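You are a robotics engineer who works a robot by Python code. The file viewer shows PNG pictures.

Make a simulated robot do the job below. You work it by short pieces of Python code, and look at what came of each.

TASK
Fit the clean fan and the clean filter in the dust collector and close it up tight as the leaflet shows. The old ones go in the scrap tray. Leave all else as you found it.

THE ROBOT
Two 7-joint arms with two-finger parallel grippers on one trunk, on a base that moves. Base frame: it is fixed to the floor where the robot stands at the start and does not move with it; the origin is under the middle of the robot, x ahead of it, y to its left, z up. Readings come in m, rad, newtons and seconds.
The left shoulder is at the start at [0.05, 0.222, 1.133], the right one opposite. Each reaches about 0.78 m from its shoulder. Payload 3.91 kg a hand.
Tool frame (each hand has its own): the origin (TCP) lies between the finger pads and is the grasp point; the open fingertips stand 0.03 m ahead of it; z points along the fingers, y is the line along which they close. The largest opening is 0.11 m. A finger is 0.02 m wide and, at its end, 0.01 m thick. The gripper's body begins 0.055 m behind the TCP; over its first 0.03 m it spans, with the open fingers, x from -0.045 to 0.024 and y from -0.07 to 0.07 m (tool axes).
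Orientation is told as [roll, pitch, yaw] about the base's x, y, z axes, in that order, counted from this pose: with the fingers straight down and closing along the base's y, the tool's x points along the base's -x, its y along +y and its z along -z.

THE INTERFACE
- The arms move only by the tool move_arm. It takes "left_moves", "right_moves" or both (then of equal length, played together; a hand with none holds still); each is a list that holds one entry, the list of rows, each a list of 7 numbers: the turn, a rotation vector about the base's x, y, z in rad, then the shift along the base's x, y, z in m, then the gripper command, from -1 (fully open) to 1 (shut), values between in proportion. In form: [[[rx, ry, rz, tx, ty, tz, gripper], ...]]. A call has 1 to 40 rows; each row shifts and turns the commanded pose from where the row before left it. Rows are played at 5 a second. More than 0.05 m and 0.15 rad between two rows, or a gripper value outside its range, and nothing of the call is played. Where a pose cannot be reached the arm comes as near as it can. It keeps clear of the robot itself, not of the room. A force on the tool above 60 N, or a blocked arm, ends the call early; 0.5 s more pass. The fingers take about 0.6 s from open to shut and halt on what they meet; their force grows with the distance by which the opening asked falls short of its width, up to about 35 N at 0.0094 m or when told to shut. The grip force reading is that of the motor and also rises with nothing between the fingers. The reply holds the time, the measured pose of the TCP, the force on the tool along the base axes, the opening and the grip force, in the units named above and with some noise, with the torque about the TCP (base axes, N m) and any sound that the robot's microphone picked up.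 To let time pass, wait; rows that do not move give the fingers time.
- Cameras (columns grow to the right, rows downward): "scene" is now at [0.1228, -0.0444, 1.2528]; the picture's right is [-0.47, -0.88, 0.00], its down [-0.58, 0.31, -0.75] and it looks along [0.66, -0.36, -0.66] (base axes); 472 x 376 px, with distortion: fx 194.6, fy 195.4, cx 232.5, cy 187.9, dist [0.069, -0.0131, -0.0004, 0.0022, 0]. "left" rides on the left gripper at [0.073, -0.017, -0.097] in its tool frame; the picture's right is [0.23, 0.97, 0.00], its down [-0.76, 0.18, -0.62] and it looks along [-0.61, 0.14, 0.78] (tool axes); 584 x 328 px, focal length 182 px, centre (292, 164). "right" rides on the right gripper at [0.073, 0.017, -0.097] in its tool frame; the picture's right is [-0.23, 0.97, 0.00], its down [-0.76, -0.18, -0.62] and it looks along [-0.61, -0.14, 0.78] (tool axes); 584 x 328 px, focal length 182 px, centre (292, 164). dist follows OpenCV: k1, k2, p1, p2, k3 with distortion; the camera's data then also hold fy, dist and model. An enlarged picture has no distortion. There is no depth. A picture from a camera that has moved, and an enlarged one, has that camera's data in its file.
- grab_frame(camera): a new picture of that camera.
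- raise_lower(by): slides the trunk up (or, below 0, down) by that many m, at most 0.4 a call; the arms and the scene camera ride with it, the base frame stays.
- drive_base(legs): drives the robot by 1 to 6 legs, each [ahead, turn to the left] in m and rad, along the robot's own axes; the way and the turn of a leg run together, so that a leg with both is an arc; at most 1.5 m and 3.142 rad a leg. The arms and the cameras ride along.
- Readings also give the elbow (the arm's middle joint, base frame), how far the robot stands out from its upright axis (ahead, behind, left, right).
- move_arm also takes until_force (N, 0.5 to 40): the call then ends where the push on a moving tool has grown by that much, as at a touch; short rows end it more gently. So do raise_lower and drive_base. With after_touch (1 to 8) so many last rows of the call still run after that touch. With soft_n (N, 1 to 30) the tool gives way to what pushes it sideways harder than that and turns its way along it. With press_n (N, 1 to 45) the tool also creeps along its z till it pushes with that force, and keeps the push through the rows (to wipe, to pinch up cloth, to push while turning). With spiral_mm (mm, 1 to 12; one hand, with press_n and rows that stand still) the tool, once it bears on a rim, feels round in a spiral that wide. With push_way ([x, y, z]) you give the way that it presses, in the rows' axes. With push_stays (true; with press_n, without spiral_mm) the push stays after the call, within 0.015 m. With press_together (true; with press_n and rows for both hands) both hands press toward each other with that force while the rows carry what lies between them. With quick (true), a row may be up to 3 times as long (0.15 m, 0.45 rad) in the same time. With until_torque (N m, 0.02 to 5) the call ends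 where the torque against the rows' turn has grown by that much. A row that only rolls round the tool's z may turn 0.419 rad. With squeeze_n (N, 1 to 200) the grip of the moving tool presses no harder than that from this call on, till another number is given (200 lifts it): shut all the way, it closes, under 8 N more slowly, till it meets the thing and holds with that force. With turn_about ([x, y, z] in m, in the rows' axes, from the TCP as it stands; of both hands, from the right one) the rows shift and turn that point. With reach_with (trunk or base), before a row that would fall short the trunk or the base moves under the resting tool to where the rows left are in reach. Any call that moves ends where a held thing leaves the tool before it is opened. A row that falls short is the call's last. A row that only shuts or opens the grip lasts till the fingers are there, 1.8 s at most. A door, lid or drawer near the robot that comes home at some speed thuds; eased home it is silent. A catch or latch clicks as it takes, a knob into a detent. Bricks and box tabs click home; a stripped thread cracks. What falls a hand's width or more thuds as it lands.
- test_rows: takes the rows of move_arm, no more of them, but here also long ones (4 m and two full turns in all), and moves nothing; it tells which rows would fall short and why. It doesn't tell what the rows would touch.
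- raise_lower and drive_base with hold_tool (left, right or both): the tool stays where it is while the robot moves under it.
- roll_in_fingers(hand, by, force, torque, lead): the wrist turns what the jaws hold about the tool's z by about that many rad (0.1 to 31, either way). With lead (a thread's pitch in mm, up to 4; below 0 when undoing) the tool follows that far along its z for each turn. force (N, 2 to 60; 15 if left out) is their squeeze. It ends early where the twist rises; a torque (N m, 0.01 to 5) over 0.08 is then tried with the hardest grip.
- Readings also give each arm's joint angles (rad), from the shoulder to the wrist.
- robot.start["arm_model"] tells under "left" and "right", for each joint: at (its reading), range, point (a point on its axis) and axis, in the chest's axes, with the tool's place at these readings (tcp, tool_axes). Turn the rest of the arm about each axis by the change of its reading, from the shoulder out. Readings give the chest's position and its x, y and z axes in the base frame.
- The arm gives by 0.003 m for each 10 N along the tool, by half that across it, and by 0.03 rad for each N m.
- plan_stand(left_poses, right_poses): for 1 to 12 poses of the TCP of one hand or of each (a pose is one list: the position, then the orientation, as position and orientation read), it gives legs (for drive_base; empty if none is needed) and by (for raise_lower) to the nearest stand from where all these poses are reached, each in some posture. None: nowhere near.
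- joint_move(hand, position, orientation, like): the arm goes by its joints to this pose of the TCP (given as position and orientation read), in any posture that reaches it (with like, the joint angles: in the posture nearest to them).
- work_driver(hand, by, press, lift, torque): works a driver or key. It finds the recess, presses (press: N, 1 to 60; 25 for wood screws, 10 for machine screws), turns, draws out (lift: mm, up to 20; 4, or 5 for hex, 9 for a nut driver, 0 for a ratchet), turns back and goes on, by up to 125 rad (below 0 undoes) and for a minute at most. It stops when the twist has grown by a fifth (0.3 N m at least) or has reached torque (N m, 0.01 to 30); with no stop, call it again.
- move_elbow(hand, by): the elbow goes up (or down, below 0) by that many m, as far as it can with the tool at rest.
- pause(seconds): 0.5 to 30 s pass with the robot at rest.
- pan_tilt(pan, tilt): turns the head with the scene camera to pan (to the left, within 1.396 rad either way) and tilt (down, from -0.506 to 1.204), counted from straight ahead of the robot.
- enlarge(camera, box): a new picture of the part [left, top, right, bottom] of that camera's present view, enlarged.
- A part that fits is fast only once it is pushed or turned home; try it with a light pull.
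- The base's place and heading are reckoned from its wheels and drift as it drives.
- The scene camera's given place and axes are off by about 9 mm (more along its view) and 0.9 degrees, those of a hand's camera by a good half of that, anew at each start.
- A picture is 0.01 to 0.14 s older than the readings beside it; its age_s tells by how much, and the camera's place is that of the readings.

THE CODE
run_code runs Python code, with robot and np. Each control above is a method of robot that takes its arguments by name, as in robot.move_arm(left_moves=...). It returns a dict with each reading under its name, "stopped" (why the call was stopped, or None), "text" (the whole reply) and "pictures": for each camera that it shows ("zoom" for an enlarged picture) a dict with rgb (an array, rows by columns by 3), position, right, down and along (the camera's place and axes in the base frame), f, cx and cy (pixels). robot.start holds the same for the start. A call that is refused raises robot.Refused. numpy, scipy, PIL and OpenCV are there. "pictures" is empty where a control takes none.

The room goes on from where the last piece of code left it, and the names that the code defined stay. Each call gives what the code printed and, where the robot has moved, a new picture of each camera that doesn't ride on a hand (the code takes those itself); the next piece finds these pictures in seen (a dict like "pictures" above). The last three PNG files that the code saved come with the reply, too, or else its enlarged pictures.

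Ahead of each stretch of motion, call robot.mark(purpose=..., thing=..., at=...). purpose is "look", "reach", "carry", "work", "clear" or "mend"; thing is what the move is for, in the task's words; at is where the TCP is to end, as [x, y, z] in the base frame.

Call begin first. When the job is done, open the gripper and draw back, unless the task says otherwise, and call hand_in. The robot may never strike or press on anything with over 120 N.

Request:
begin()

```text
The code runs in /workdir/runs/start0.
time: 0.0
left_position: [0.3962, -0.0788, 0.9897]
left_orientation: [-0.002, 0.001, 0.001]
left_contact_force: [-0.1, 0.1, -0.2]
left_ft_torque: [-0.01, -0.02, 0.01]
left_width: 0.1099
left_gripper_force: 0.0
left_joint angles: [1.669, 0.009, -1.527, 1.471, -1.477, 1.625, -1.674]
left_elbow: [0.3469, 0.2055, 1.1613]
right_position: [0.3414, -0.4423, 0.9703]
right_orientation: [-0.002, -0.001, -0.003]
right_contact_force: [-0.4, -0.6, -0.7]
right_ft_torque: [-0.01, 0.0, 0.01]
right_width: 0.1101
right_gripper_force: 0.0
right_joint angles: [0.056, 1.817, -0.148, 1.93, 1.773, -1.401, 0.318]
right_elbow: [0.0628, -0.513, 1.2056]
trunk travel left (down, up): [-0.375, 0.107]
robot x, y, heading: [0.0039, 0.0002, 0.007]
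stands out: [0.441, 0.293, 0.293, 0.576]
chest position: [0.0, 0.0004, 1.1328]
chest axes: [[1.0, 0.0, 0.0], [0.0, 1.0, 0.0], [0.0, 0.0, 1.0]]
head pan, tilt: [-0.492, 0.717]
at 0 s; pictures: scene
```

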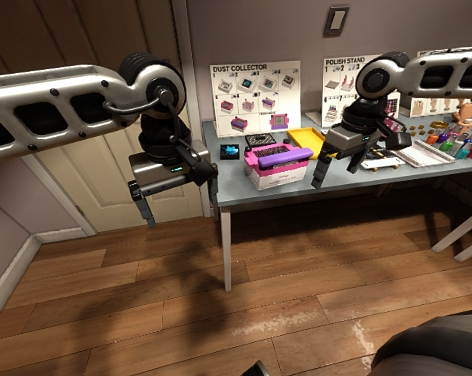

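```python
from PIL import Image
import numpy as np
print(robot.start.keys())
print(robot.start['text'])
def save(p,name,scale=1):
    im=Image.fromarray(p['rgb'])
    if scale!=1: im=im.resize((int(im.width*scale),int(im.height*scale)),Image.LANCZOS)
    im.save(name)
r=robot.enlarge(camera='scene',box=[205,55,305,140]); save(r['pictures']['zoom'],'a.png'); print(r['text']); print(r['pictures']['zoom']['rgb'].shape)
r=robot.enlarge(camera='scene',box=[210,115,330,205]); save(r['pictures']['zoom'],'b.png')
r=robot.enlarge(camera='scene',box=[300,40,472,200]); save(r['pictures']['zoom'],'c.png')
print(robot.start['arm_model'])
```

```text
dict_keys(['stopped', 'text', 'time', 'left_position', 'left_orientation', 'left_contact_force', 'left_ft_torque', 'left_width', 'left_gripper_force', 'left_joint angles', 'left_elbow', 'right_position', 'right_orientation', 'right_contact_force', 'right_ft_torque', 'right_width', 'right_gripper_force', 'right_joint angles', 'right_elbow', 'trunk travel left (down, up)', 'robot x, y, heading', 'stands out', 'chest position', 'chest axes', 'head pan, tilt', 'pictures', 'arm_model'])
time: 0.0
left_position: [0.3962, -0.0788, 0.9897]
left_orientation: [-0.002, 0.001, 0.001]
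left_contact_force: [-0.1, 0.1, -0.2]
left_ft_torque: [-0.01, -0.02, 0.01]
left_width: 0.1099
left_gripper_force: 0.0
left_joint angles: [1.669, 0.009, -1.527, 1.471, -1.477, 1.625, -1.674]
left_elbow: [0.3469, 0.2055, 1.1613]
right_position: [0.3414, -0.4423, 0.9703]
right_orientation: [-0.002, -0.001, -0.003]
right_contact_force: [-0.4, -0.6, -0.7]
right_ft_torque: [-0.01, 0.0, 0.01]
right_width: 0.1101
right_gripper_force: 0.0
right_joint angles: [0.056, 1.817, -0.148, 1.93, 1.773, -1.401, 0.318]
right_elbow: [0.0628, -0.513, 1.2056]
trunk travel left (down, up): [-0.375, 0.107]
robot x, y, heading: [0.0039, 0.0002, 0.007]
stands out: [0.441, 0.293, 0.293, 0.576]
chest position: [0.0, 0.0004, 1.1328]
chest axes: [[1.0, 0.0, 0.0], [0.0, 1.0, 0.0], [0.0, 0.0, 1.0]]
head pan, tilt: [-0.492, 0.717]
4.61 times; it has an f, cx and cy of its own
(376, 472, 3)
{'left': {'at': [1.66923, 0.00838, -1.52716, 1.47149, -1.47637, 1.62455, -1.6736], 'range': [[-1.15192, 2.96706], [-0.40143, 2.56563], [-2.56563, 2.56563], [0.03491, 2.51327], [-2.86234, 2.86234], [-2.00713, 2.00713], [-3.00197, 3.00197]], 'point': [[0.05, 0.1578, 0.0], [0.05, 0.2222, 0.0], [0.1388, 0.223, 0.0088], [0.3462, 0.2047, 0.0302], [0.3755, 0.1153, 0.037], [0.3956, -0.0792, 0.0475], [0.3955, -0.0792, -0.0075]], 'axis': [[0.0, -1.0, 0.0], [-0.0984, 0.0, 0.9952], [-0.9951, -0.0083, -0.0983], [0.0986, -0.0437, -0.9942], [-0.1026, 0.9933, -0.0538], [0.9947, 0.1027, -0.0006], [0.0006, 0.0001, 1.0]], 'slides': [False, False, False, False, False, False, False], 'tcp': [0.3954, -0.0792, -0.1425], 'tool_axes': [[-1.0, 0.0, 0.0006], [0.0, 1.0, -0.0001], [-0.0006, -0.0001, -1.0]]}, 'right': {'at': [0.05585, 1.81776, -0.14783, 1.92964, 1.77256, -1.4022, 0.318], 'range': [[-1.15192, 2.96706], [-0.40143, 2.56563], [-2.56563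, 2.56563], [0.03491, 2.51327], [-2.86234, 2.86234], [-2.00713, 2.00713], [-3.00197, 3.00197]], 'point': [[0.05, -0.1578, 0.0], [0.05, -0.2222, 0.0], [0.0488, -0.3088, 0.0218], [0.0658, -0.5115, 0.0709], [0.1589, -0.5017, 0.0594], [0.3424, -0.4416, 0.0266], [0.3424, -0.4416, -0.0284]], 'axis': [[0.0, -1.0, 0.0], [-0.9984, 0.0, -0.0559], [-0.0137, -0.9697, 0.2441], [0.0935, 0.2418, 0.9658], [0.9369, 0.3068, -0.1675], [0.3112, -0.9503, 0.0003], [0.0003, -0.0002, -1.0]], 'slides': [False, False, False, False, False, False, False], 'tcp': [0.3425, -0.4416, -0.1634], 'tool_axes': [[-1.0, 0.0015, -0.0003], [0.0015, 1.0, -0.0002], [0.0003, -0.0002, -1.0]]}}
at 0 s; pictures: a.png, b.png, c.png
```

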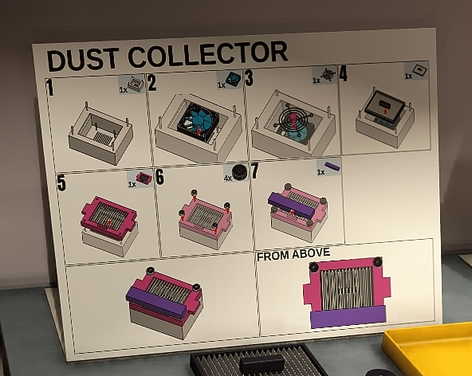

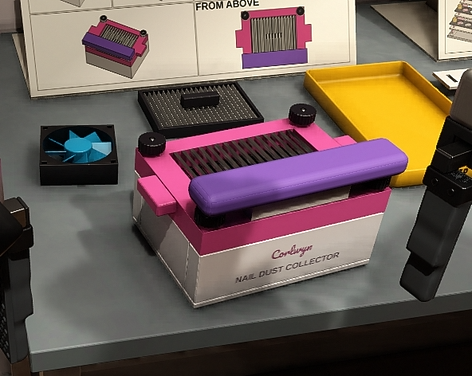

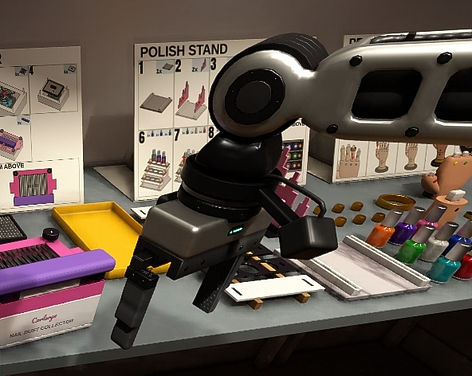

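```python
r=robot.enlarge(camera='scene',box=[208,62,262,105]); save(r['pictures']['zoom'],'a.png',2); print(r['text'])
r=robot.enlarge(camera='scene',box=[250,62,304,105]); save(r['pictures']['zoom'],'b.png',2)
r=robot.enlarge(camera='scene',box=[215,88,300,140]); save(r['pictures']['zoom'],'c.png',2)
p=r['pictures']['zoom']; print({k:v for k,v in p.items() if k!='rgb'})
p=robot.start['pictures']['scene']; print({k:v for k,v in p.items() if k!='rgb'})
```

```text
8.85 times; it has an f, cx and cy of its own
{'position': array([ 0.1228, -0.0444,  1.2528]), 'right': array([-0.4729, -0.8811,  0.    ]), 'down': array([-0.5788,  0.3106, -0.754 ]), 'along': array([ 0.6644, -0.3566, -0.6568]), 'f': 1092.8, 'cx': 98.0, 'cy': 594.8, 'age_s': 0.051}
{'position': array([ 0.1228, -0.0444,  1.2528]), 'right': array([-0.4729, -0.8811,  0.    ]), 'down': array([-0.5788,  0.3106, -0.754 ]), 'along': array([ 0.6644, -0.3566, -0.6568]), 'f': 194.6, 'cx': 232.5, 'cy': 187.9, 'fy': 195.4, 'dist': array([ 0.069 , -0.0131, -0.0004,  0.0022,  0.    ]), 'model': 'radial', 'age_s': 0.051}
at 0 s; pictures: a.png, b.png, c.png
```

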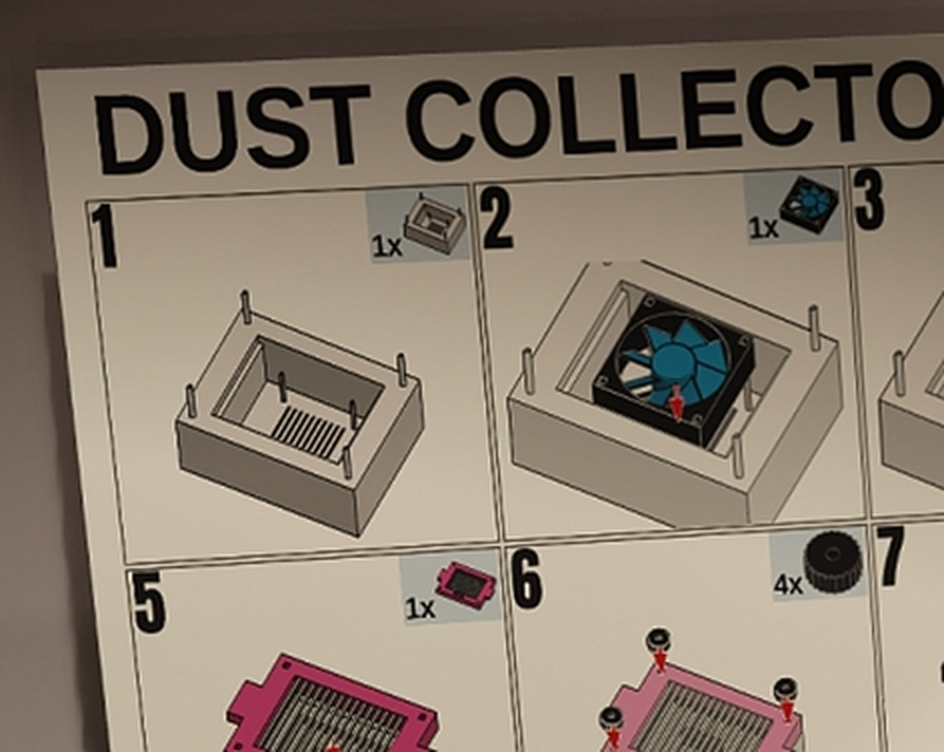

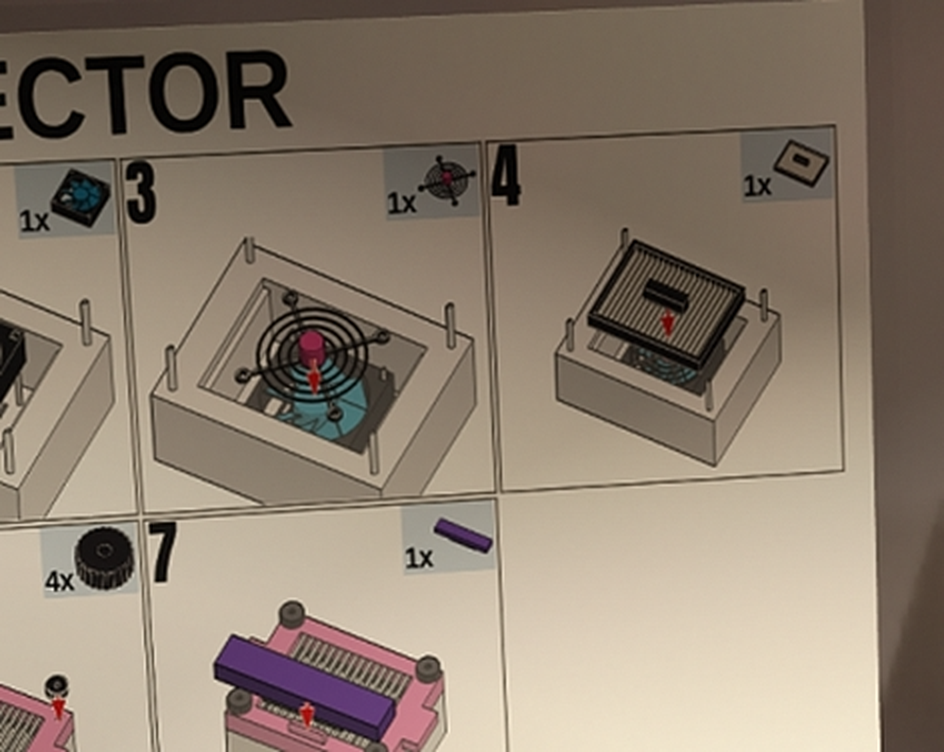

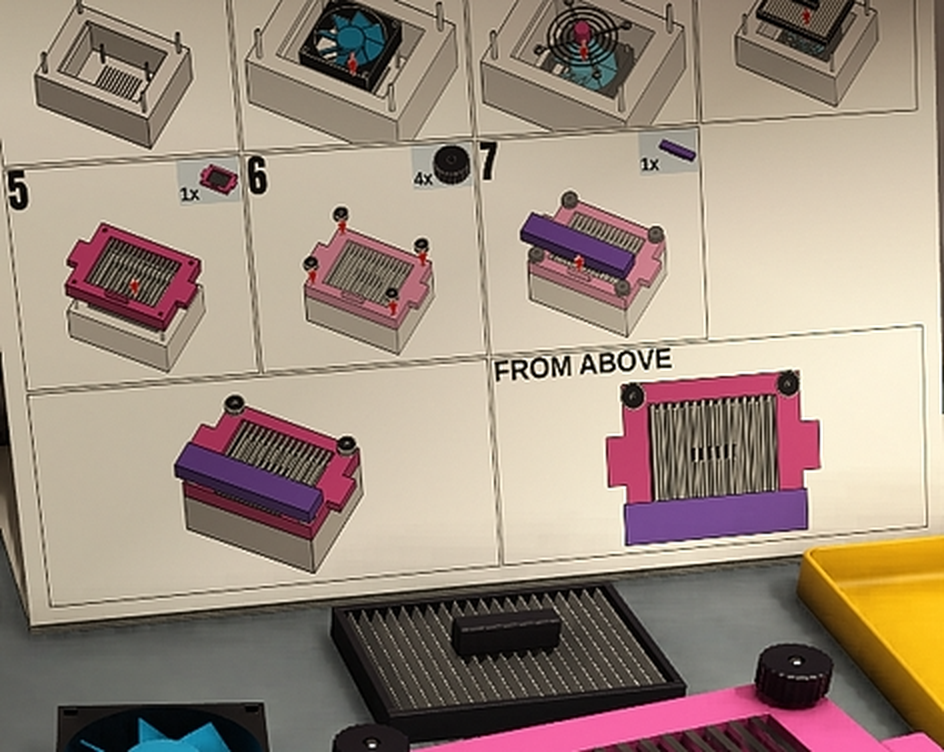

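```python
L0=robot.grab_frame(camera='left')['pictures']['left']; R0=robot.grab_frame(camera='right')['pictures']['right']; S0=robot.grab_frame(camera='scene')['pictures']['scene']
save(L0,'a.png',2); save(R0,'b.png',2); save(S0,'c.png',2.5)
for p in (L0,R0): print({k:v for k,v in p.items() if k!='rgb'})
```

```text
{'position': array([ 0.3227, -0.0968,  1.0881]), 'right': array([-0.227 ,  0.9738,  0.0014]), 'down': array([0.7629, 0.177 , 0.6219]), 'along': array([ 0.6054,  0.1423, -0.7832]), 'f': 182.2, 'cx': 292.0, 'cy': 164.0, 'age_s': 0.05}
{'position': array([ 0.269 , -0.425 ,  1.0681]), 'right': array([ 0.2266,  0.974 , -0.001 ]), 'down': array([ 0.7613, -0.1765,  0.6239]), 'along': array([ 0.6075, -0.1422, -0.7814]), 'f': 182.2, 'cx': 292.0, 'cy': 164.0, 'age_s': 0.048}
at 0 s; pictures: a.png, b.png, c.png
```

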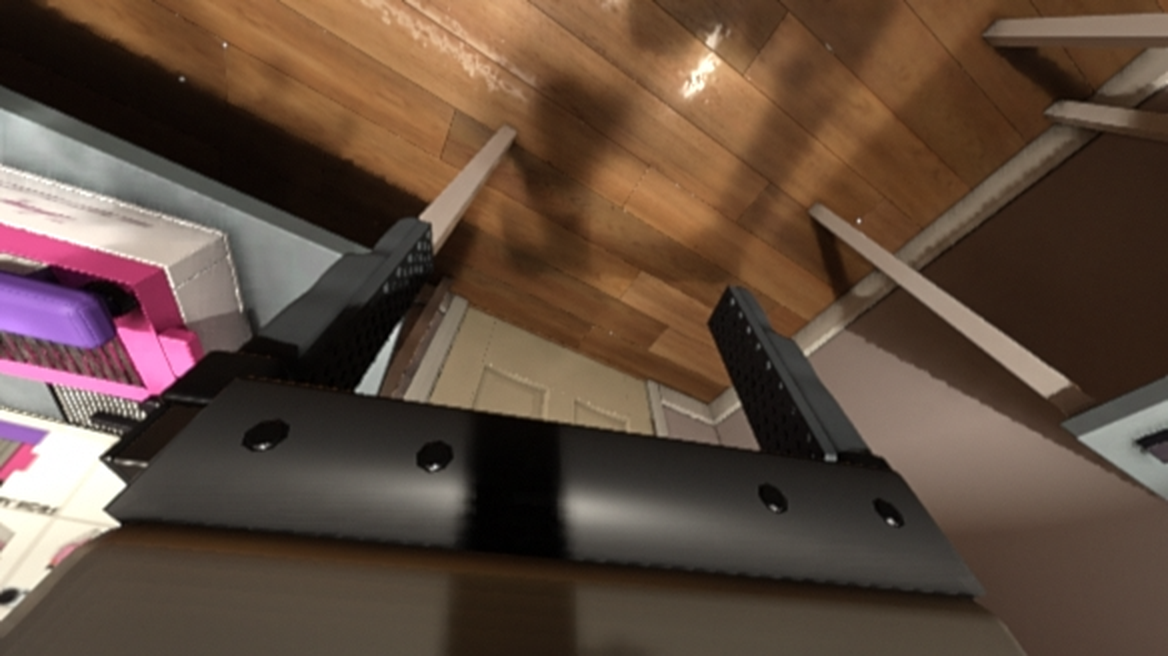

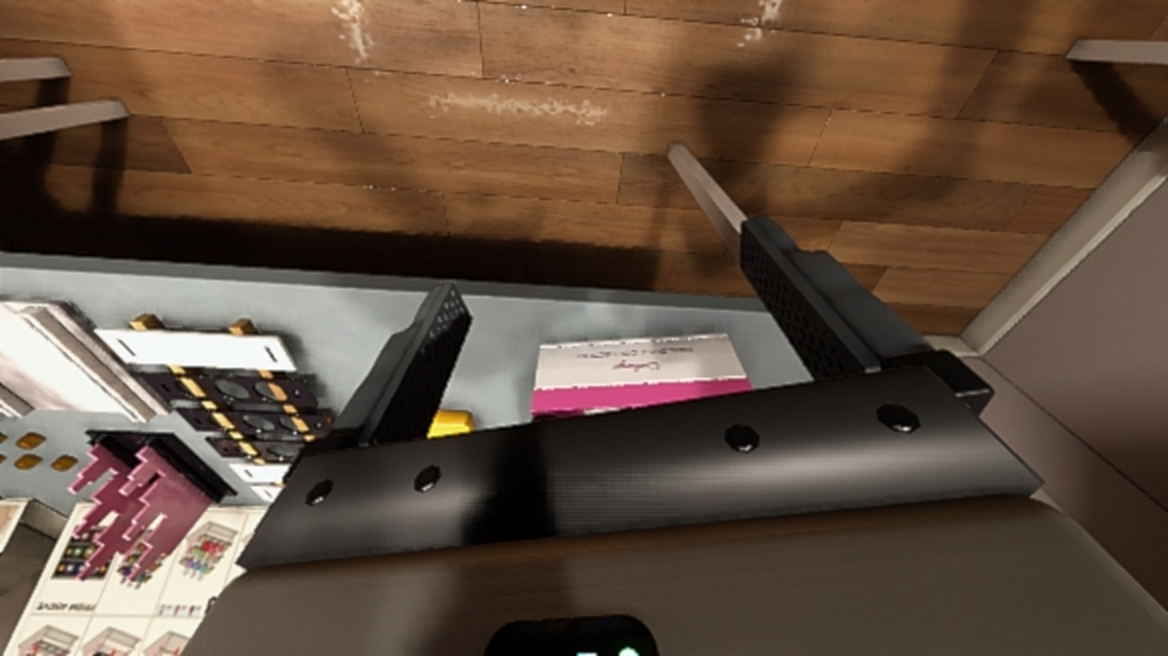

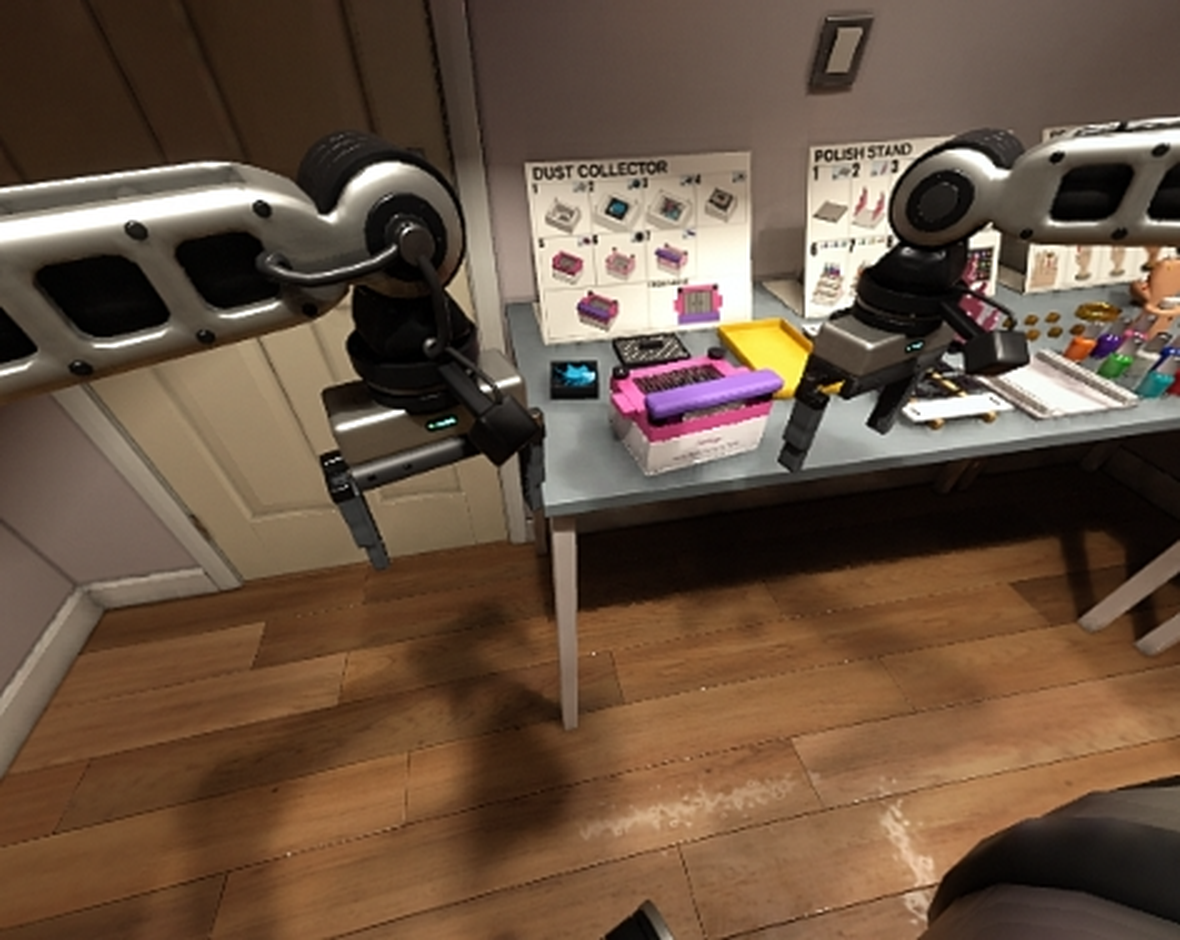

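```python
import cv2
from scipy.spatial.transform import Rotation as Rot
def ray(p,u,v):
    if 'dist' in p:
        K=np.array([[p['f'],0,p['cx']],[0,p.get('fy',p['f']),p['cy']],[0,0,1]])
        x,y=cv2.undistortPoints(np.array([[[u,v]]],float),K,np.array(p['dist']))[0,0]
    else:
        x,y=(u-p['cx'])/p['f'],(v-p['cy'])/p['f']
    d=x*np.array(p['right'])+y*np.array(p['down'])+np.array(p['along'])
    return np.array(p['position']),d/np.linalg.norm(d)
def onz(p,u,v,z):
    o,d=ray(p,u,v); return o+d*(z-o[2])/d[2]
def proj(p,X):
    X=np.atleast_2d(X)-np.array(p['position'])
    c=np.stack([X@p['right'],X@p['down'],X@p['along']],1)
    if 'dist' in p:
        K=np.array([[p['f'],0,p['cx']],[0,p.get('fy',p['f']),p['cy']],[0,0,1]])
        return cv2.projectPoints(c,np.zeros(3),np.zeros(3),K,np.array(p['dist']))[0][:,0]
    return np.stack([p['cx']+p['f']*c[:,0]/c[:,2],p['cy']+p['f']*c[:,1]/c[:,2]],1)
def tri(*obs):
    A=np.zeros((3,3));b=np.zeros(3);rs=[]
    for p,u,v in obs:
        o,d=ray(p,u,v); M=np.eye(3)-np.outer(d,d); A+=M;b+=M@o; rs.append((o,M))
    X=np.linalg.solve(A,b)
    return X,[float(np.linalg.norm(M@(X-o))) for o,M in rs]
np.set_printoptions(precision=4,suppress=True,linewidth=160)
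ZS=robot.enlarge(camera='scene',box=[235,135,320,200])['pictures']['zoom']; save(ZS,'a.png',2)
ZL=robot.enlarge(camera='left',box=[0,70,200,220])['pictures']['zoom']; save(ZL,'b.png',2)
ZR=robot.enlarge(camera='right',box=[240,130,400,220])['pictures']['zoom']; save(ZR,'c.png',2)
print(ZL['rgb'].shape)
```

```text
(328, 584, 3)
at 0 s; pictures: a.png, b.png, c.png
```

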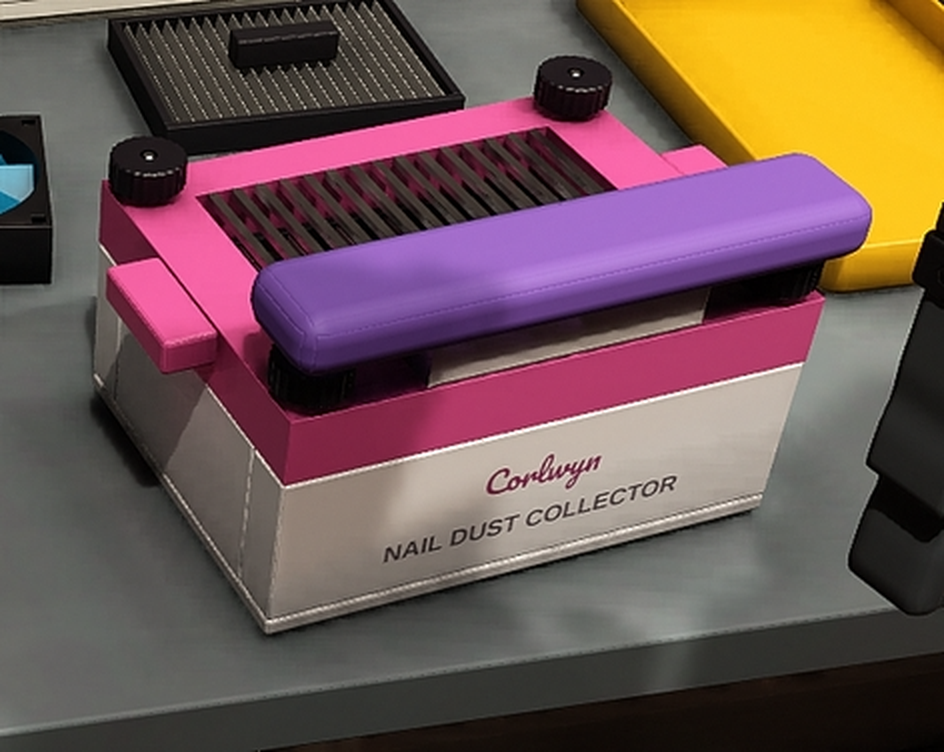

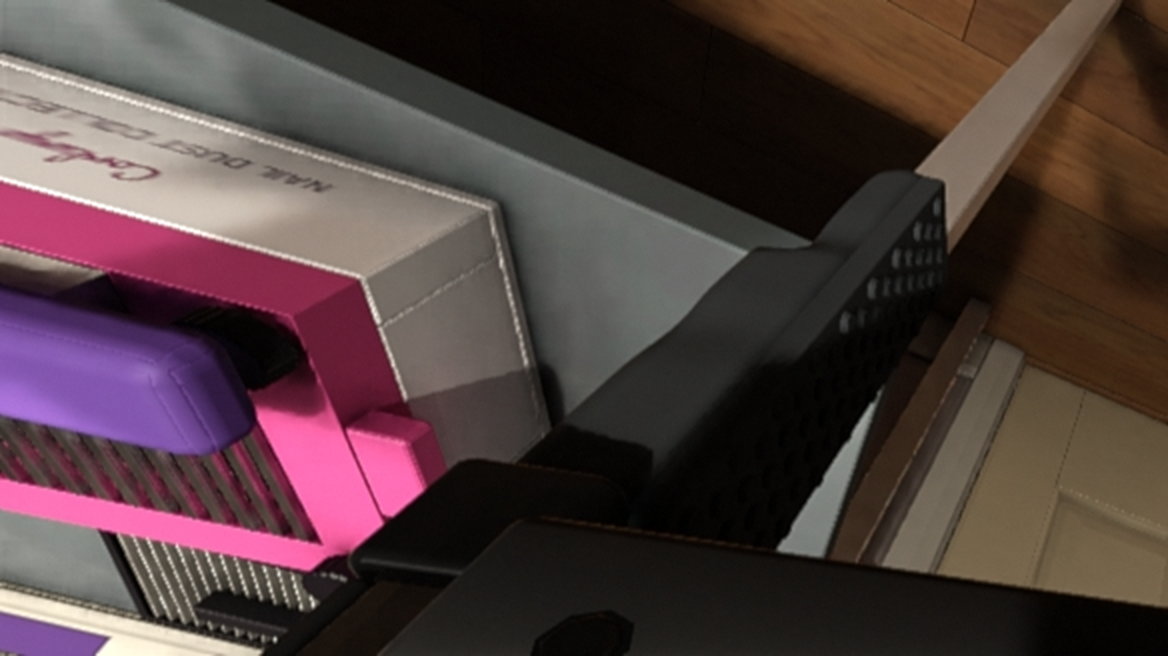

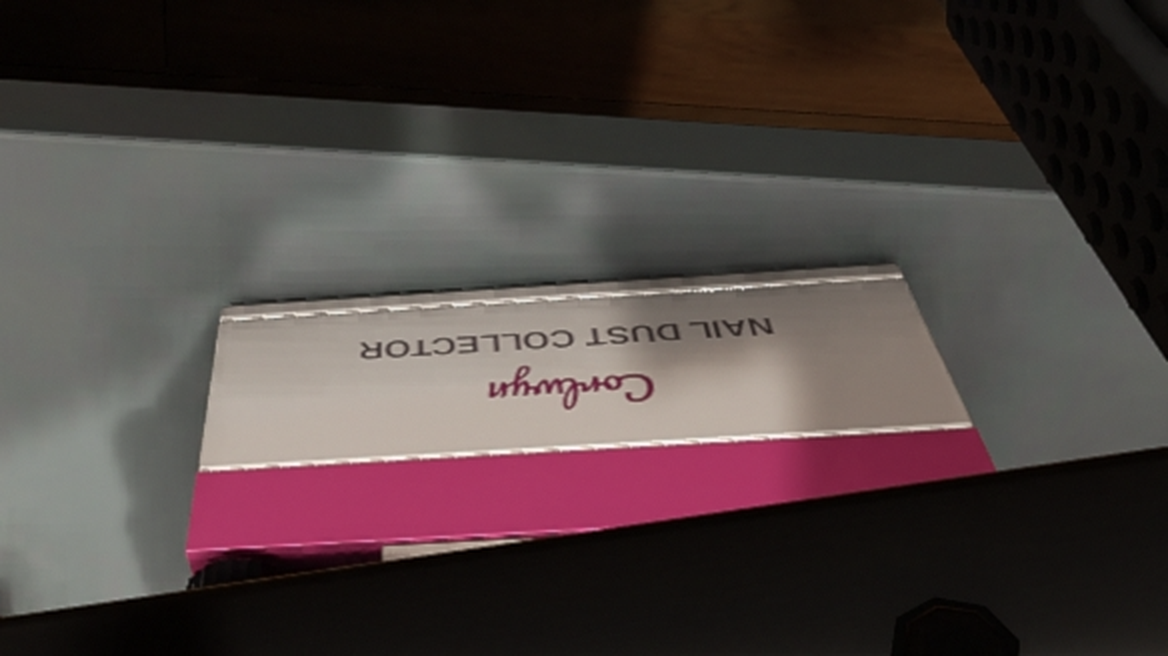

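```python
h=lambda p,u,v,s=2:(p,u/s,v/s)
print('FL bottom',tri(h(ZS,267,634),h(ZL,499,201),h(ZR,899,264)))
print('FL seam',tri(h(ZS,283,486),h(ZL,362,277),h(ZR,972,427)))
print('FL top',tri(h(ZS,293,421),h(ZL,295,316)))
print('FR bottom',tri(h(ZS,759,508),h(ZR,221,308)))
print('FR seam',tri(h(ZS,806,363),h(ZR,199,471)))
print('FR top',tri(h(ZS,826,298),h(ZR,186,551)))
print('leg foot',tri(h(S0,570,728,2.5),h(L0,508,128),h(R0,677,146)))
print('ear',tri(h(ZS,166,347),h(ZL,414,445)))
```

```text
FL bottom (array([ 0.5048, -0.3474,  0.8148]), [0.006206009532074716, 0.00315219518553966, 0.0037657615321432408])
FL seam (array([ 0.5062, -0.3482,  0.8691]), [0.006063266355933953, 0.002560529957895988, 0.003922003113922649])
FL top (array([ 0.5167, -0.3581,  0.8839]), [0.004033179384509451, 0.00403317938450944])
FR bottom (array([ 0.4741, -0.5123,  0.8243]), [0.004636708776900875, 0.004636708776900785])
FR seam (array([ 0.4736, -0.5124,  0.8784]), [0.004902440609986756, 0.004902440609986895])
FR top (array([ 0.4744, -0.5133,  0.8997]), [0.005332655647962524, 0.005332655647962712])
leg foot (array([ 0.5382, -0.2429,  0.0628]), [0.009060802658637653, 0.002956399808382353, 0.007421417216621088])
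ear (array([ 0.5765, -0.3548,  0.8748]), [0.0033736013954406533, 0.003373601395440879])
at 0 s; pictures: none, as the robot has not moved
```

```python
zt=0.81
for n,(u,v) in dict(tblFL=(546,506),tblF2=(1178,418),tblF3=(850,465),tblBL=(507,304),fanFL=(553,399),fanFR=(598,399),filtFL=(626,372),filtFR=(691,361),trayFL=(778,398),trayBL=(719,335),trayBR=(783,326),leafL=(543,344),leafR=(752,322),colFL=(647,475),colFR=(757,451),colBL=(611,420),polish=(905,421)).items():
    print(n,onz(S0,u/2.5,v/2.5,zt))
for (u,v) in [(0,130),(1050,192)]: print(onz(ZR,u/2,v/2,zt))
for (u,v) in [(150,0),(745,250)]: print(onz(ZL,u/2,v/2,zt))
print(onz(ZR,899/2,264/2,zt),onz(ZR,221/2,308/2,zt),onz(ZL,499/2,201/2,zt))
print(tri(h(ZL,499,201),h(ZR,899,264)),tri(h(ZL,362,277),h(ZR,972,427)),tri(h(L0,508,128),h(R0,677,146)))
```

```text
tblFL [ 0.5302 -0.212   0.81  ]
tblF2 [ 0.261  -1.1021  0.81  ]
tblF3 [ 0.4052 -0.6138  0.81  ]
tblBL [ 1.1449 -0.404   0.81  ]
fanFL [ 0.7497 -0.3276  0.81  ]
fanFR [ 0.7144 -0.3934  0.81  ]
filtFL [ 0.7666 -0.4808  0.81  ]
filtFR [ 0.7428 -0.6064  0.81  ]
trayFL [ 0.5754 -0.653   0.81  ]
trayBL [ 0.7999 -0.7191  0.81  ]
trayBR [ 0.7676 -0.856   0.81  ]
leafL [ 0.9344 -0.395   0.81  ]
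leafR [ 0.8127 -0.8159  0.81  ]
colFL [ 0.5187 -0.3588  0.81  ]
colFR [ 0.4875 -0.526   0.81  ]
colBL [ 0.6528 -0.3818  0.81  ]
polish [ 0.4377 -0.7688  0.81  ]
[ 0.4156 -0.55    0.81  ]
[ 0.4893 -0.3111  0.81  ]
[ 0.4567 -0.4302  0.81  ]
[ 0.507  -0.2629  0.81  ]
[ 0.5041 -0.3462  0.81  ] [ 0.4798 -0.5164  0.81  ] [ 0.5062 -0.3475  0.81  ]
(array([ 0.5049, -0.3464,  0.8105]), [0.000889338492373861, 0.0008893384923739804]) (array([ 0.5058, -0.3471,  0.8658]), [0.001030659860169668, 0.0010306598601695258]) (array([ 0.538 , -0.243 ,  0.0441]), [0.0019117690445463022, 0.0019117690445463239])
at 0 s; pictures: none, as the robot has not moved
```

```python
from scipy.optimize import least_squares
AM=robot.start['arm_model']
R0T=np.diag([-1.,1,-1])
def Rtool(rpy): return Rot.from_euler('xyz',rpy).as_matrix()@R0T
def rpy_of(R): return Rot.from_matrix(R@R0T.T).as_euler('xyz')
def fk(hand,q,pts=False):
    m=AM[hand]; R=np.eye(3); t=np.zeros(3); P=[]
    for i in range(7):
        a=np.array(m['axis'][i]); a=a/np.linalg.norm(a); p=np.array(m['point'][i])
        P.append(R@p+t)
        Ri=Rot.from_rotvec(a*(q[i]-m['at'][i])).as_matrix()
        t=R@(p-Ri@p)+t; R=R@Ri
    pos=R@np.array(m['tcp'])+t; Rt=R@np.array(m['tool_axes']).T
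    return (pos,Rt,P) if pts else (pos,Rt)
def ik(hand,pos,R,q0=None,w=0.003):
    m=AM[hand]; q0=np.array(m['at'] if q0 is None else q0); rg=np.array(m['range'])
    def f(q):
        p,Rt=fk(hand,q)
        return np.r_[p-pos,0.2*Rot.from_matrix(Rt@R.T).as_rotvec(),w*(q-q0)]
    s=least_squares(f,np.clip(q0,rg[:,0]+.051,rg[:,1]-.051),bounds=(rg[:,0]+.05,rg[:,1]-.05))
    return s.x,np.linalg.norm(s.fun[:6])
for hd in ('left','right'):
    P=np.array(AM[hd]['point']); print(hd,np.linalg.norm(P[3]-P[1]),np.linalg.norm(P[5]-P[3]),np.linalg.norm(P[5]-AM[hd]['tcp']))
    print(max(np.linalg.norm(fk(hd,np.r_[AM[hd]['at'][:3],e,AM[hd]['at'][4:]],1)[2][5]-P[1]) for e in np.linspace(0.035,1,20)))
T0=np.array([0.522,-0.21]); th=-0.309; U=np.array([np.cos(th),np.sin(th)]); V=np.array([-np.sin(th),np.cos(th)])
def uv(p): d=np.array(p[:2])-T0; return np.array([d@U,d@V])
def xy(u,v): return T0+u*U+v*V
ZS2=robot.enlarge(camera='scene',box=[195,115,275,180])['pictures']['zoom']; save(ZS2,'a.png',2)
ZS3=robot.enlarge(camera='scene',box=[275,115,385,200])['pictures']['zoom']; save(ZS3,'b.png',2)
ZS4=robot.enlarge(camera='scene',box=[160,250,472,376])['pictures']['zoom']; save(ZS4,'c.png',2)
```

```text
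left 0.29824944258120584 0.2886847069035698 0.19000010526312874
0.5869341344566171
right 0.29827996915649563 0.2887144956527122 0.19000002631578766
0.5869944635988069
at 0 s; pictures: a.png, b.png, c.png
```

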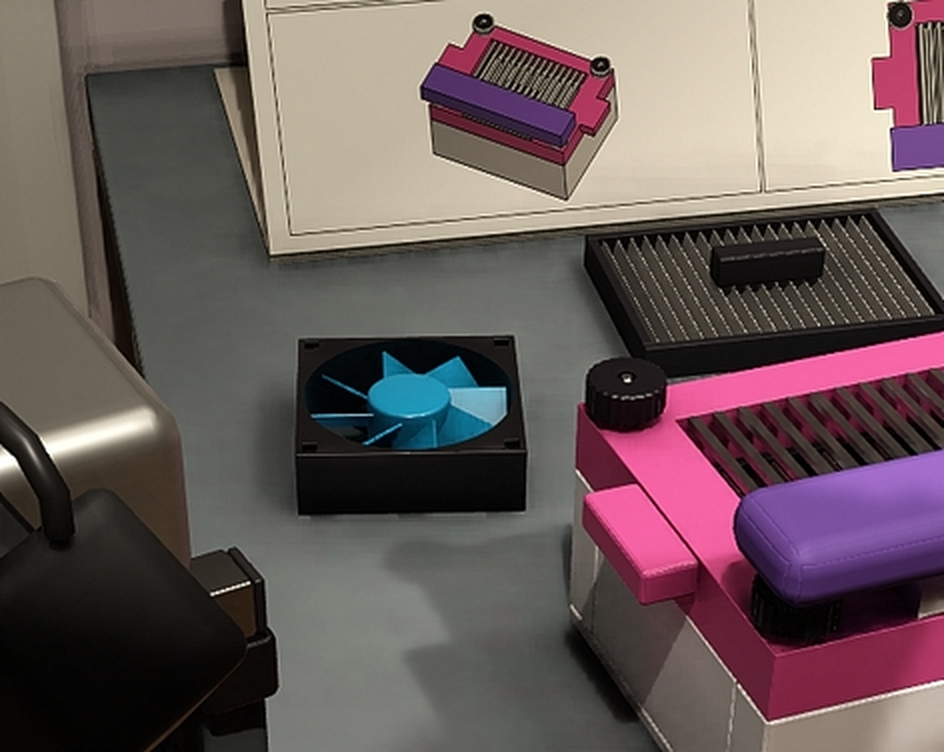

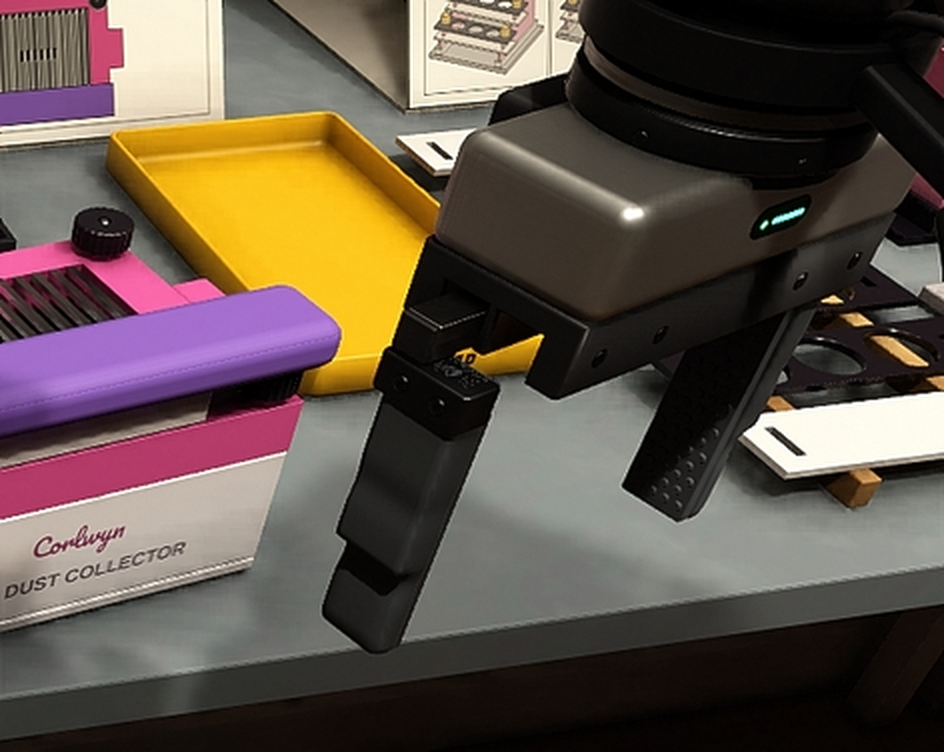

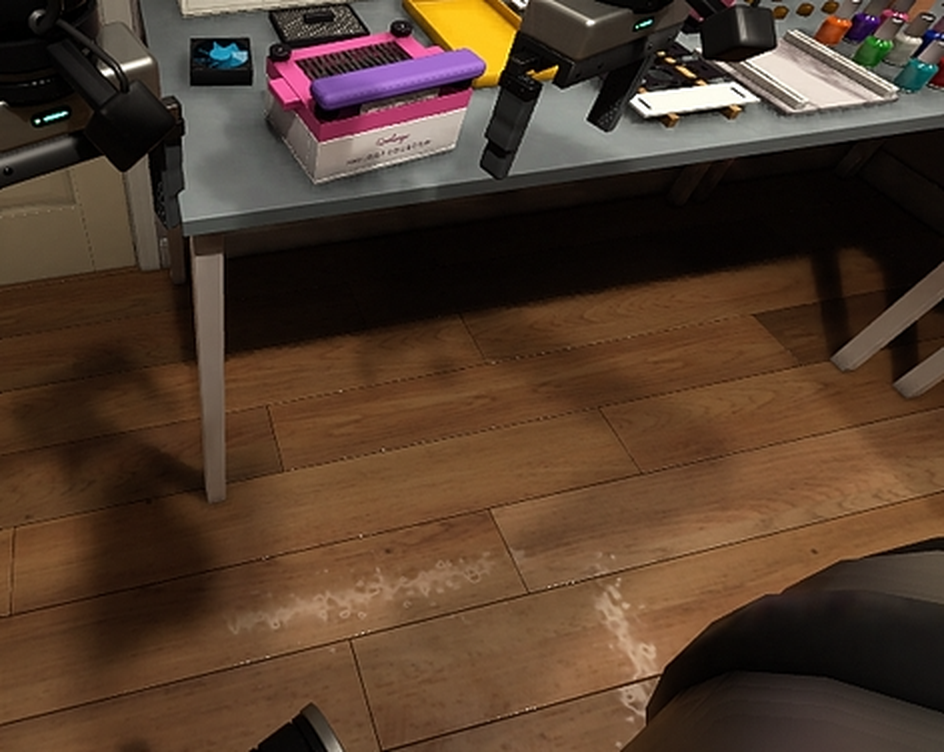

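```python
robot.mark(purpose='look',thing='floor on the way to the dust collector',at=[0.3414,-0.4423,0.9703])
r=robot.pan_tilt(pan=-1.35,tilt=0.8); print(r['text'])
S1=robot.grab_frame(camera='scene')['pictures']['scene']; save(S1,'a.png',2.5)
print({k:v for k,v in S1.items() if k!='rgb'})
```

```text
time: 1.6
left_position: [0.3963, -0.0788, 0.9897]
left_orientation: [-0.002, 0.001, 0.001]
left_contact_force: [0.4, -0.1, -0.2]
left_ft_torque: [0.01, 0.01, -0.03]
left_width: 0.1099
left_gripper_force: 0.1
left_joint angles: [1.669, 0.009, -1.527, 1.471, -1.477, 1.625, -1.674]
left_elbow: [0.3469, 0.2055, 1.1613]
right_position: [0.3414, -0.4423, 0.9703]
right_orientation: [-0.002, -0.001, -0.003]
right_contact_force: [0.9, 0.5, -0.9]
right_ft_torque: [0.0, 0.0, -0.03]
right_width: 0.1101
right_gripper_force: 0.1
right_joint angles: [0.056, 1.819, -0.148, 1.93, 1.773, -1.401, 0.318]
right_elbow: [0.0628, -0.513, 1.2056]
trunk travel left (down, up): [-0.375, 0.107]
robot x, y, heading: [0.0039, 0.0002, 0.007]
stands out: [0.441, 0.293, 0.293, 0.576]
chest position: [0.0, 0.0004, 1.1328]
chest axes: [[1.0, 0.0, 0.0], [0.0, 1.0, 0.0], [0.0, 0.0, 1.0]]
head pan, tilt: [-1.349, 0.801]
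{'position': array([ 0.0597, -0.0874,  1.2451]), 'right': array([-0.9755, -0.22  ,  0.    ]), 'down': array([-0.1578,  0.7   , -0.6965]), 'along': array([ 0.1532, -0.6794, -0.7175]), 'f': 194.6, 'cx': 232.5, 'cy': 187.9, 'fy': 195.4, 'dist': array([ 0.069 , -0.0131, -0.0004,  0.0022,  0.    ]), 'model': 'radial', 'age_s': 0.025}
at 2 s; pictures: scene, a.png
```

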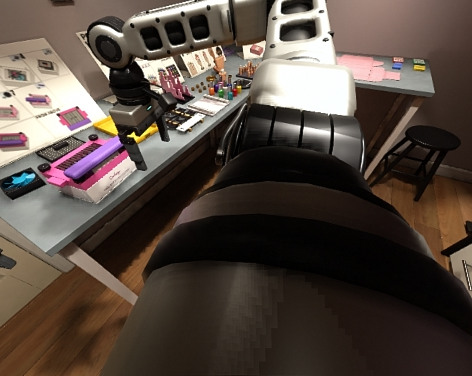

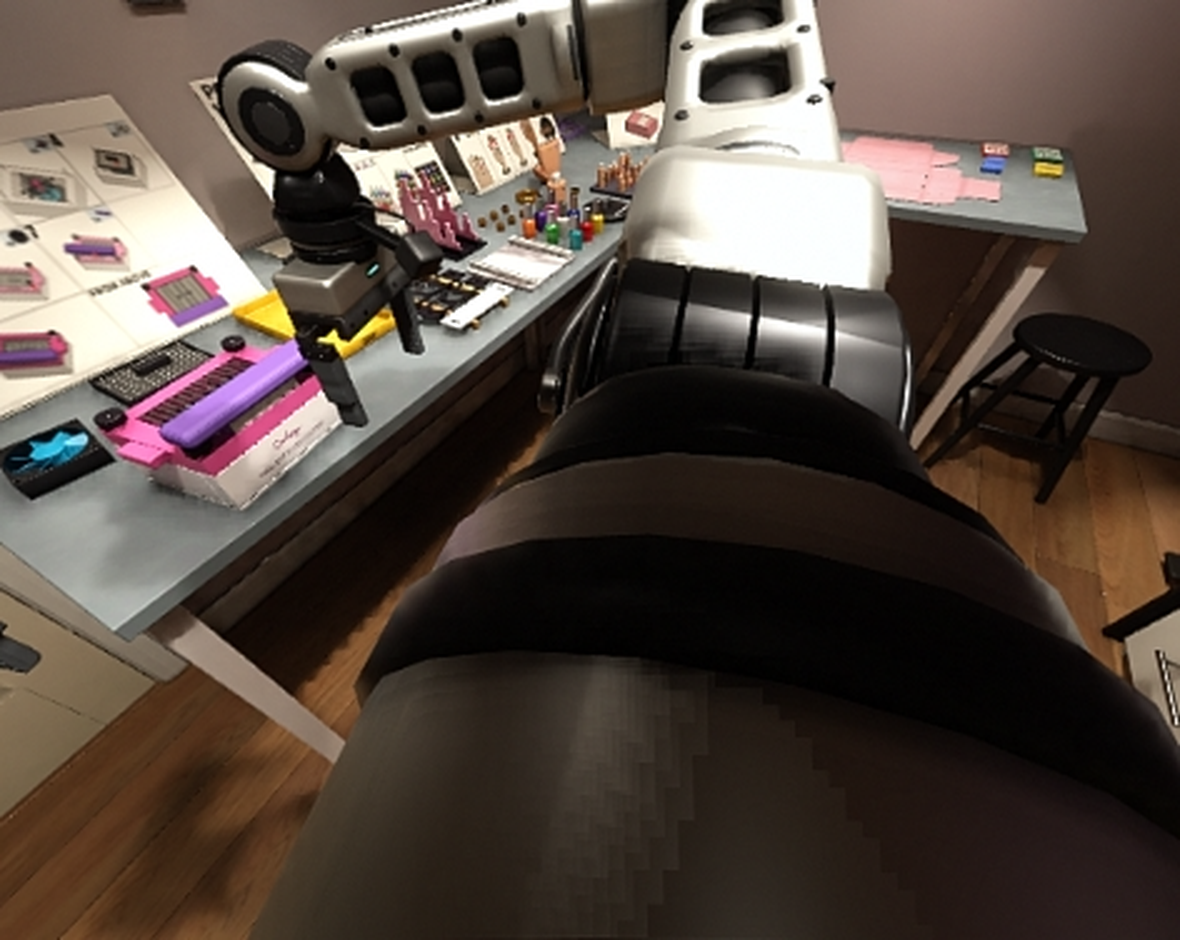

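```python
print(onz(S1,1110/2.5,635/2.5,0),onz(S1,1040/2.5,500/2.5,0),onz(S1,925/2.5,465/2.5,0), onz(S1,1085/2.5,232/2.5,0.81))
ca=-0.16; CC=np.array([0.556,-0.441])
def cpt(a,b,z): return np.r_[CC+a*np.array([np.cos(ca),np.sin(ca)])+b*np.array([-np.sin(ca),np.cos(ca)]),z]
poses={'left':[('rest',cpt(-.05,0,.935),ca-1.57),('nutFL',cpt(-.05,.07,.92),ca),('nutBL',cpt(.05,.07,.92),ca),('ear',cpt(0,.095,.9),ca-1.57),('fanin',cpt(0,0,.85),ca),('fan',np.r_[.75,-.37,.845],-.5),('filt',np.r_[.78,-.545,.855],-.25-1.57),('filtin',cpt(0,0,.9),ca-1.57),('lidL',np.r_[xy(.085,-.35),.85],th-1.57)],
'right':[('nutFR',cpt(-.05,-.07,.92),ca),('nutBR',cpt(.05,-.07,.92),ca),('ear',cpt(0,-.095,.9),ca+1.57),('fanin',cpt(0,0,.85),ca),('filt',np.r_[.78,-.545,.855],-.25+1.57),('filtin',cpt(0,0,.9),ca+1.57),('tray',np.r_[.7,-.76,.86],th+1.57),('lidR',np.r_[xy(.085,-.54),.85],th+1.57)]}
def evalstand(u,v,hd,zc):
    b=xy(u,v); Rb=Rot.from_euler('z',hd).as_matrix()
    print('stand',u,v,hd,b,'leg dist',np.linalg.norm(b-[.538,-.243]))
    for hand in poses:
        for n,p,yaw in poses[hand]:
            pl=Rb.T@(p-np.r_[b,zc]); R=Rtool([0,0,yaw-hd])
            q0=[0.5,1.0,-0.8,1.6,-1.6,1.5,-0.8] if hand=='left' else [0.5,1.0,-0.8,1.6,1.6,-1.5,0.8]
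            q,e=ik(hand,pl,R,AM[hand]['at'])
            sh=np.array(AM[hand]['point'][1])
            print('  ',hand,n,'d=%.3f'%np.linalg.norm(pl+[0,0,.19]-sh),'e=%.4f'%e,q.round(2))
evalstand(-.235,-.29,-.25,1.2)
```

```text
[-1.1199 -0.9902  0.    ] [-1.1378 -1.4576  0.    ] [-0.8369 -1.5516  0.    ] [-0.7232 -1.4055  0.81  ]
stand -0.235 -0.29 -0.25 [ 0.2099 -0.4148] leg dist 0.37032301594849554
   left rest d=0.303 e=0.0001 [ 1.55  0.45 -1.84  2.19 -1.75  1.36 -2.86]
   left nutFL d=0.270 e=0.0001 [ 1.42  0.74 -1.79  2.32 -1.88  1.42 -1.44]
   left nutBL d=0.358 e=0.0001 [ 1.45  0.7  -1.74  1.97 -1.75  1.38 -1.76]
   left ear d=0.311 e=0.0133 [ 2.    0.47 -2.52  2.2  -1.75  0.78 -2.95]
   left fanin d=0.370 e=0.0001 [ 1.32  0.45 -1.85  1.91 -1.93  1.29 -1.51]
   left fan d=0.493 e=0.0001 [ 1.34  0.53 -1.76  1.28 -1.68  1.22 -2.6 ]
   left filt d=0.594 e=0.1032 [ 1.72 -0.05 -2.52  1.32 -1.71  0.56 -2.95]
   left filtin d=0.351 e=0.0047 [ 1.85  0.27 -2.27  2.01 -1.59  0.91 -2.95]
   left lidL d=0.432 e=0.0057 [ 1.62 -0.16 -2.17  1.65 -1.59  0.96 -2.95]
   right nutFR d=0.336 e=0.1031 [-1.1   2.52  0.86  2.36  1.52 -0.74  1.53]
   right nutBR d=0.420 e=0.1224 [-1.1   2.52  0.86  2.14  1.65 -0.7   1.28]
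   right ear d=0.371 e=0.1028 [-1.1   2.52  0.78  2.24  1.55 -0.69 -0.18]
   right fanin d=0.436 e=0.0001 [ 0.69  0.   -1.16  1.6   0.66 -1.85  1.18]
   right filt d=0.605 e=0.2314 [-1.1   2.52  0.74  1.87  1.75 -0.49 -0.51]
   right filtin d=0.421 e=0.1693 [-1.1   2.52  0.87  2.28  1.55 -0.61 -0.11]
   right tray d=0.532 e=0.1046 [-1.1   2.52  0.5   1.65  1.97 -0.57 -0.84]
   right lidR d=0.304 e=0.0001 [ 0.32  1.09 -0.76  2.19  0.97 -1.53 -0.63]
at 2 s; pictures: none, as the robot has not moved
```

```python
robot.mark(purpose='look',thing='dust collector and table leg',at=[0.3414,-0.4423,0.9703])
r=robot.pan_tilt(pan=-0.15,tilt=1.1)
S2=robot.grab_frame(camera='scene')['pictures']['scene']; save(S2,'a.png',2.5)
print({k:v for k,v in S2.items() if k!='rgb'})
```

```text
{'position': array([ 0.1083, -0.0104,  1.2214]), 'right': array([-0.1508, -0.9886,  0.    ]), 'down': array([-0.8802,  0.1343, -0.4552]), 'along': array([ 0.45  , -0.0687, -0.8904]), 'f': 194.6, 'cx': 232.5, 'cy': 187.9, 'fy': 195.4, 'dist': array([ 0.069 , -0.0131, -0.0004,  0.0022,  0.    ]), 'model': 'radial', 'age_s': 0.03}
at 3 s; pictures: scene, a.png
```

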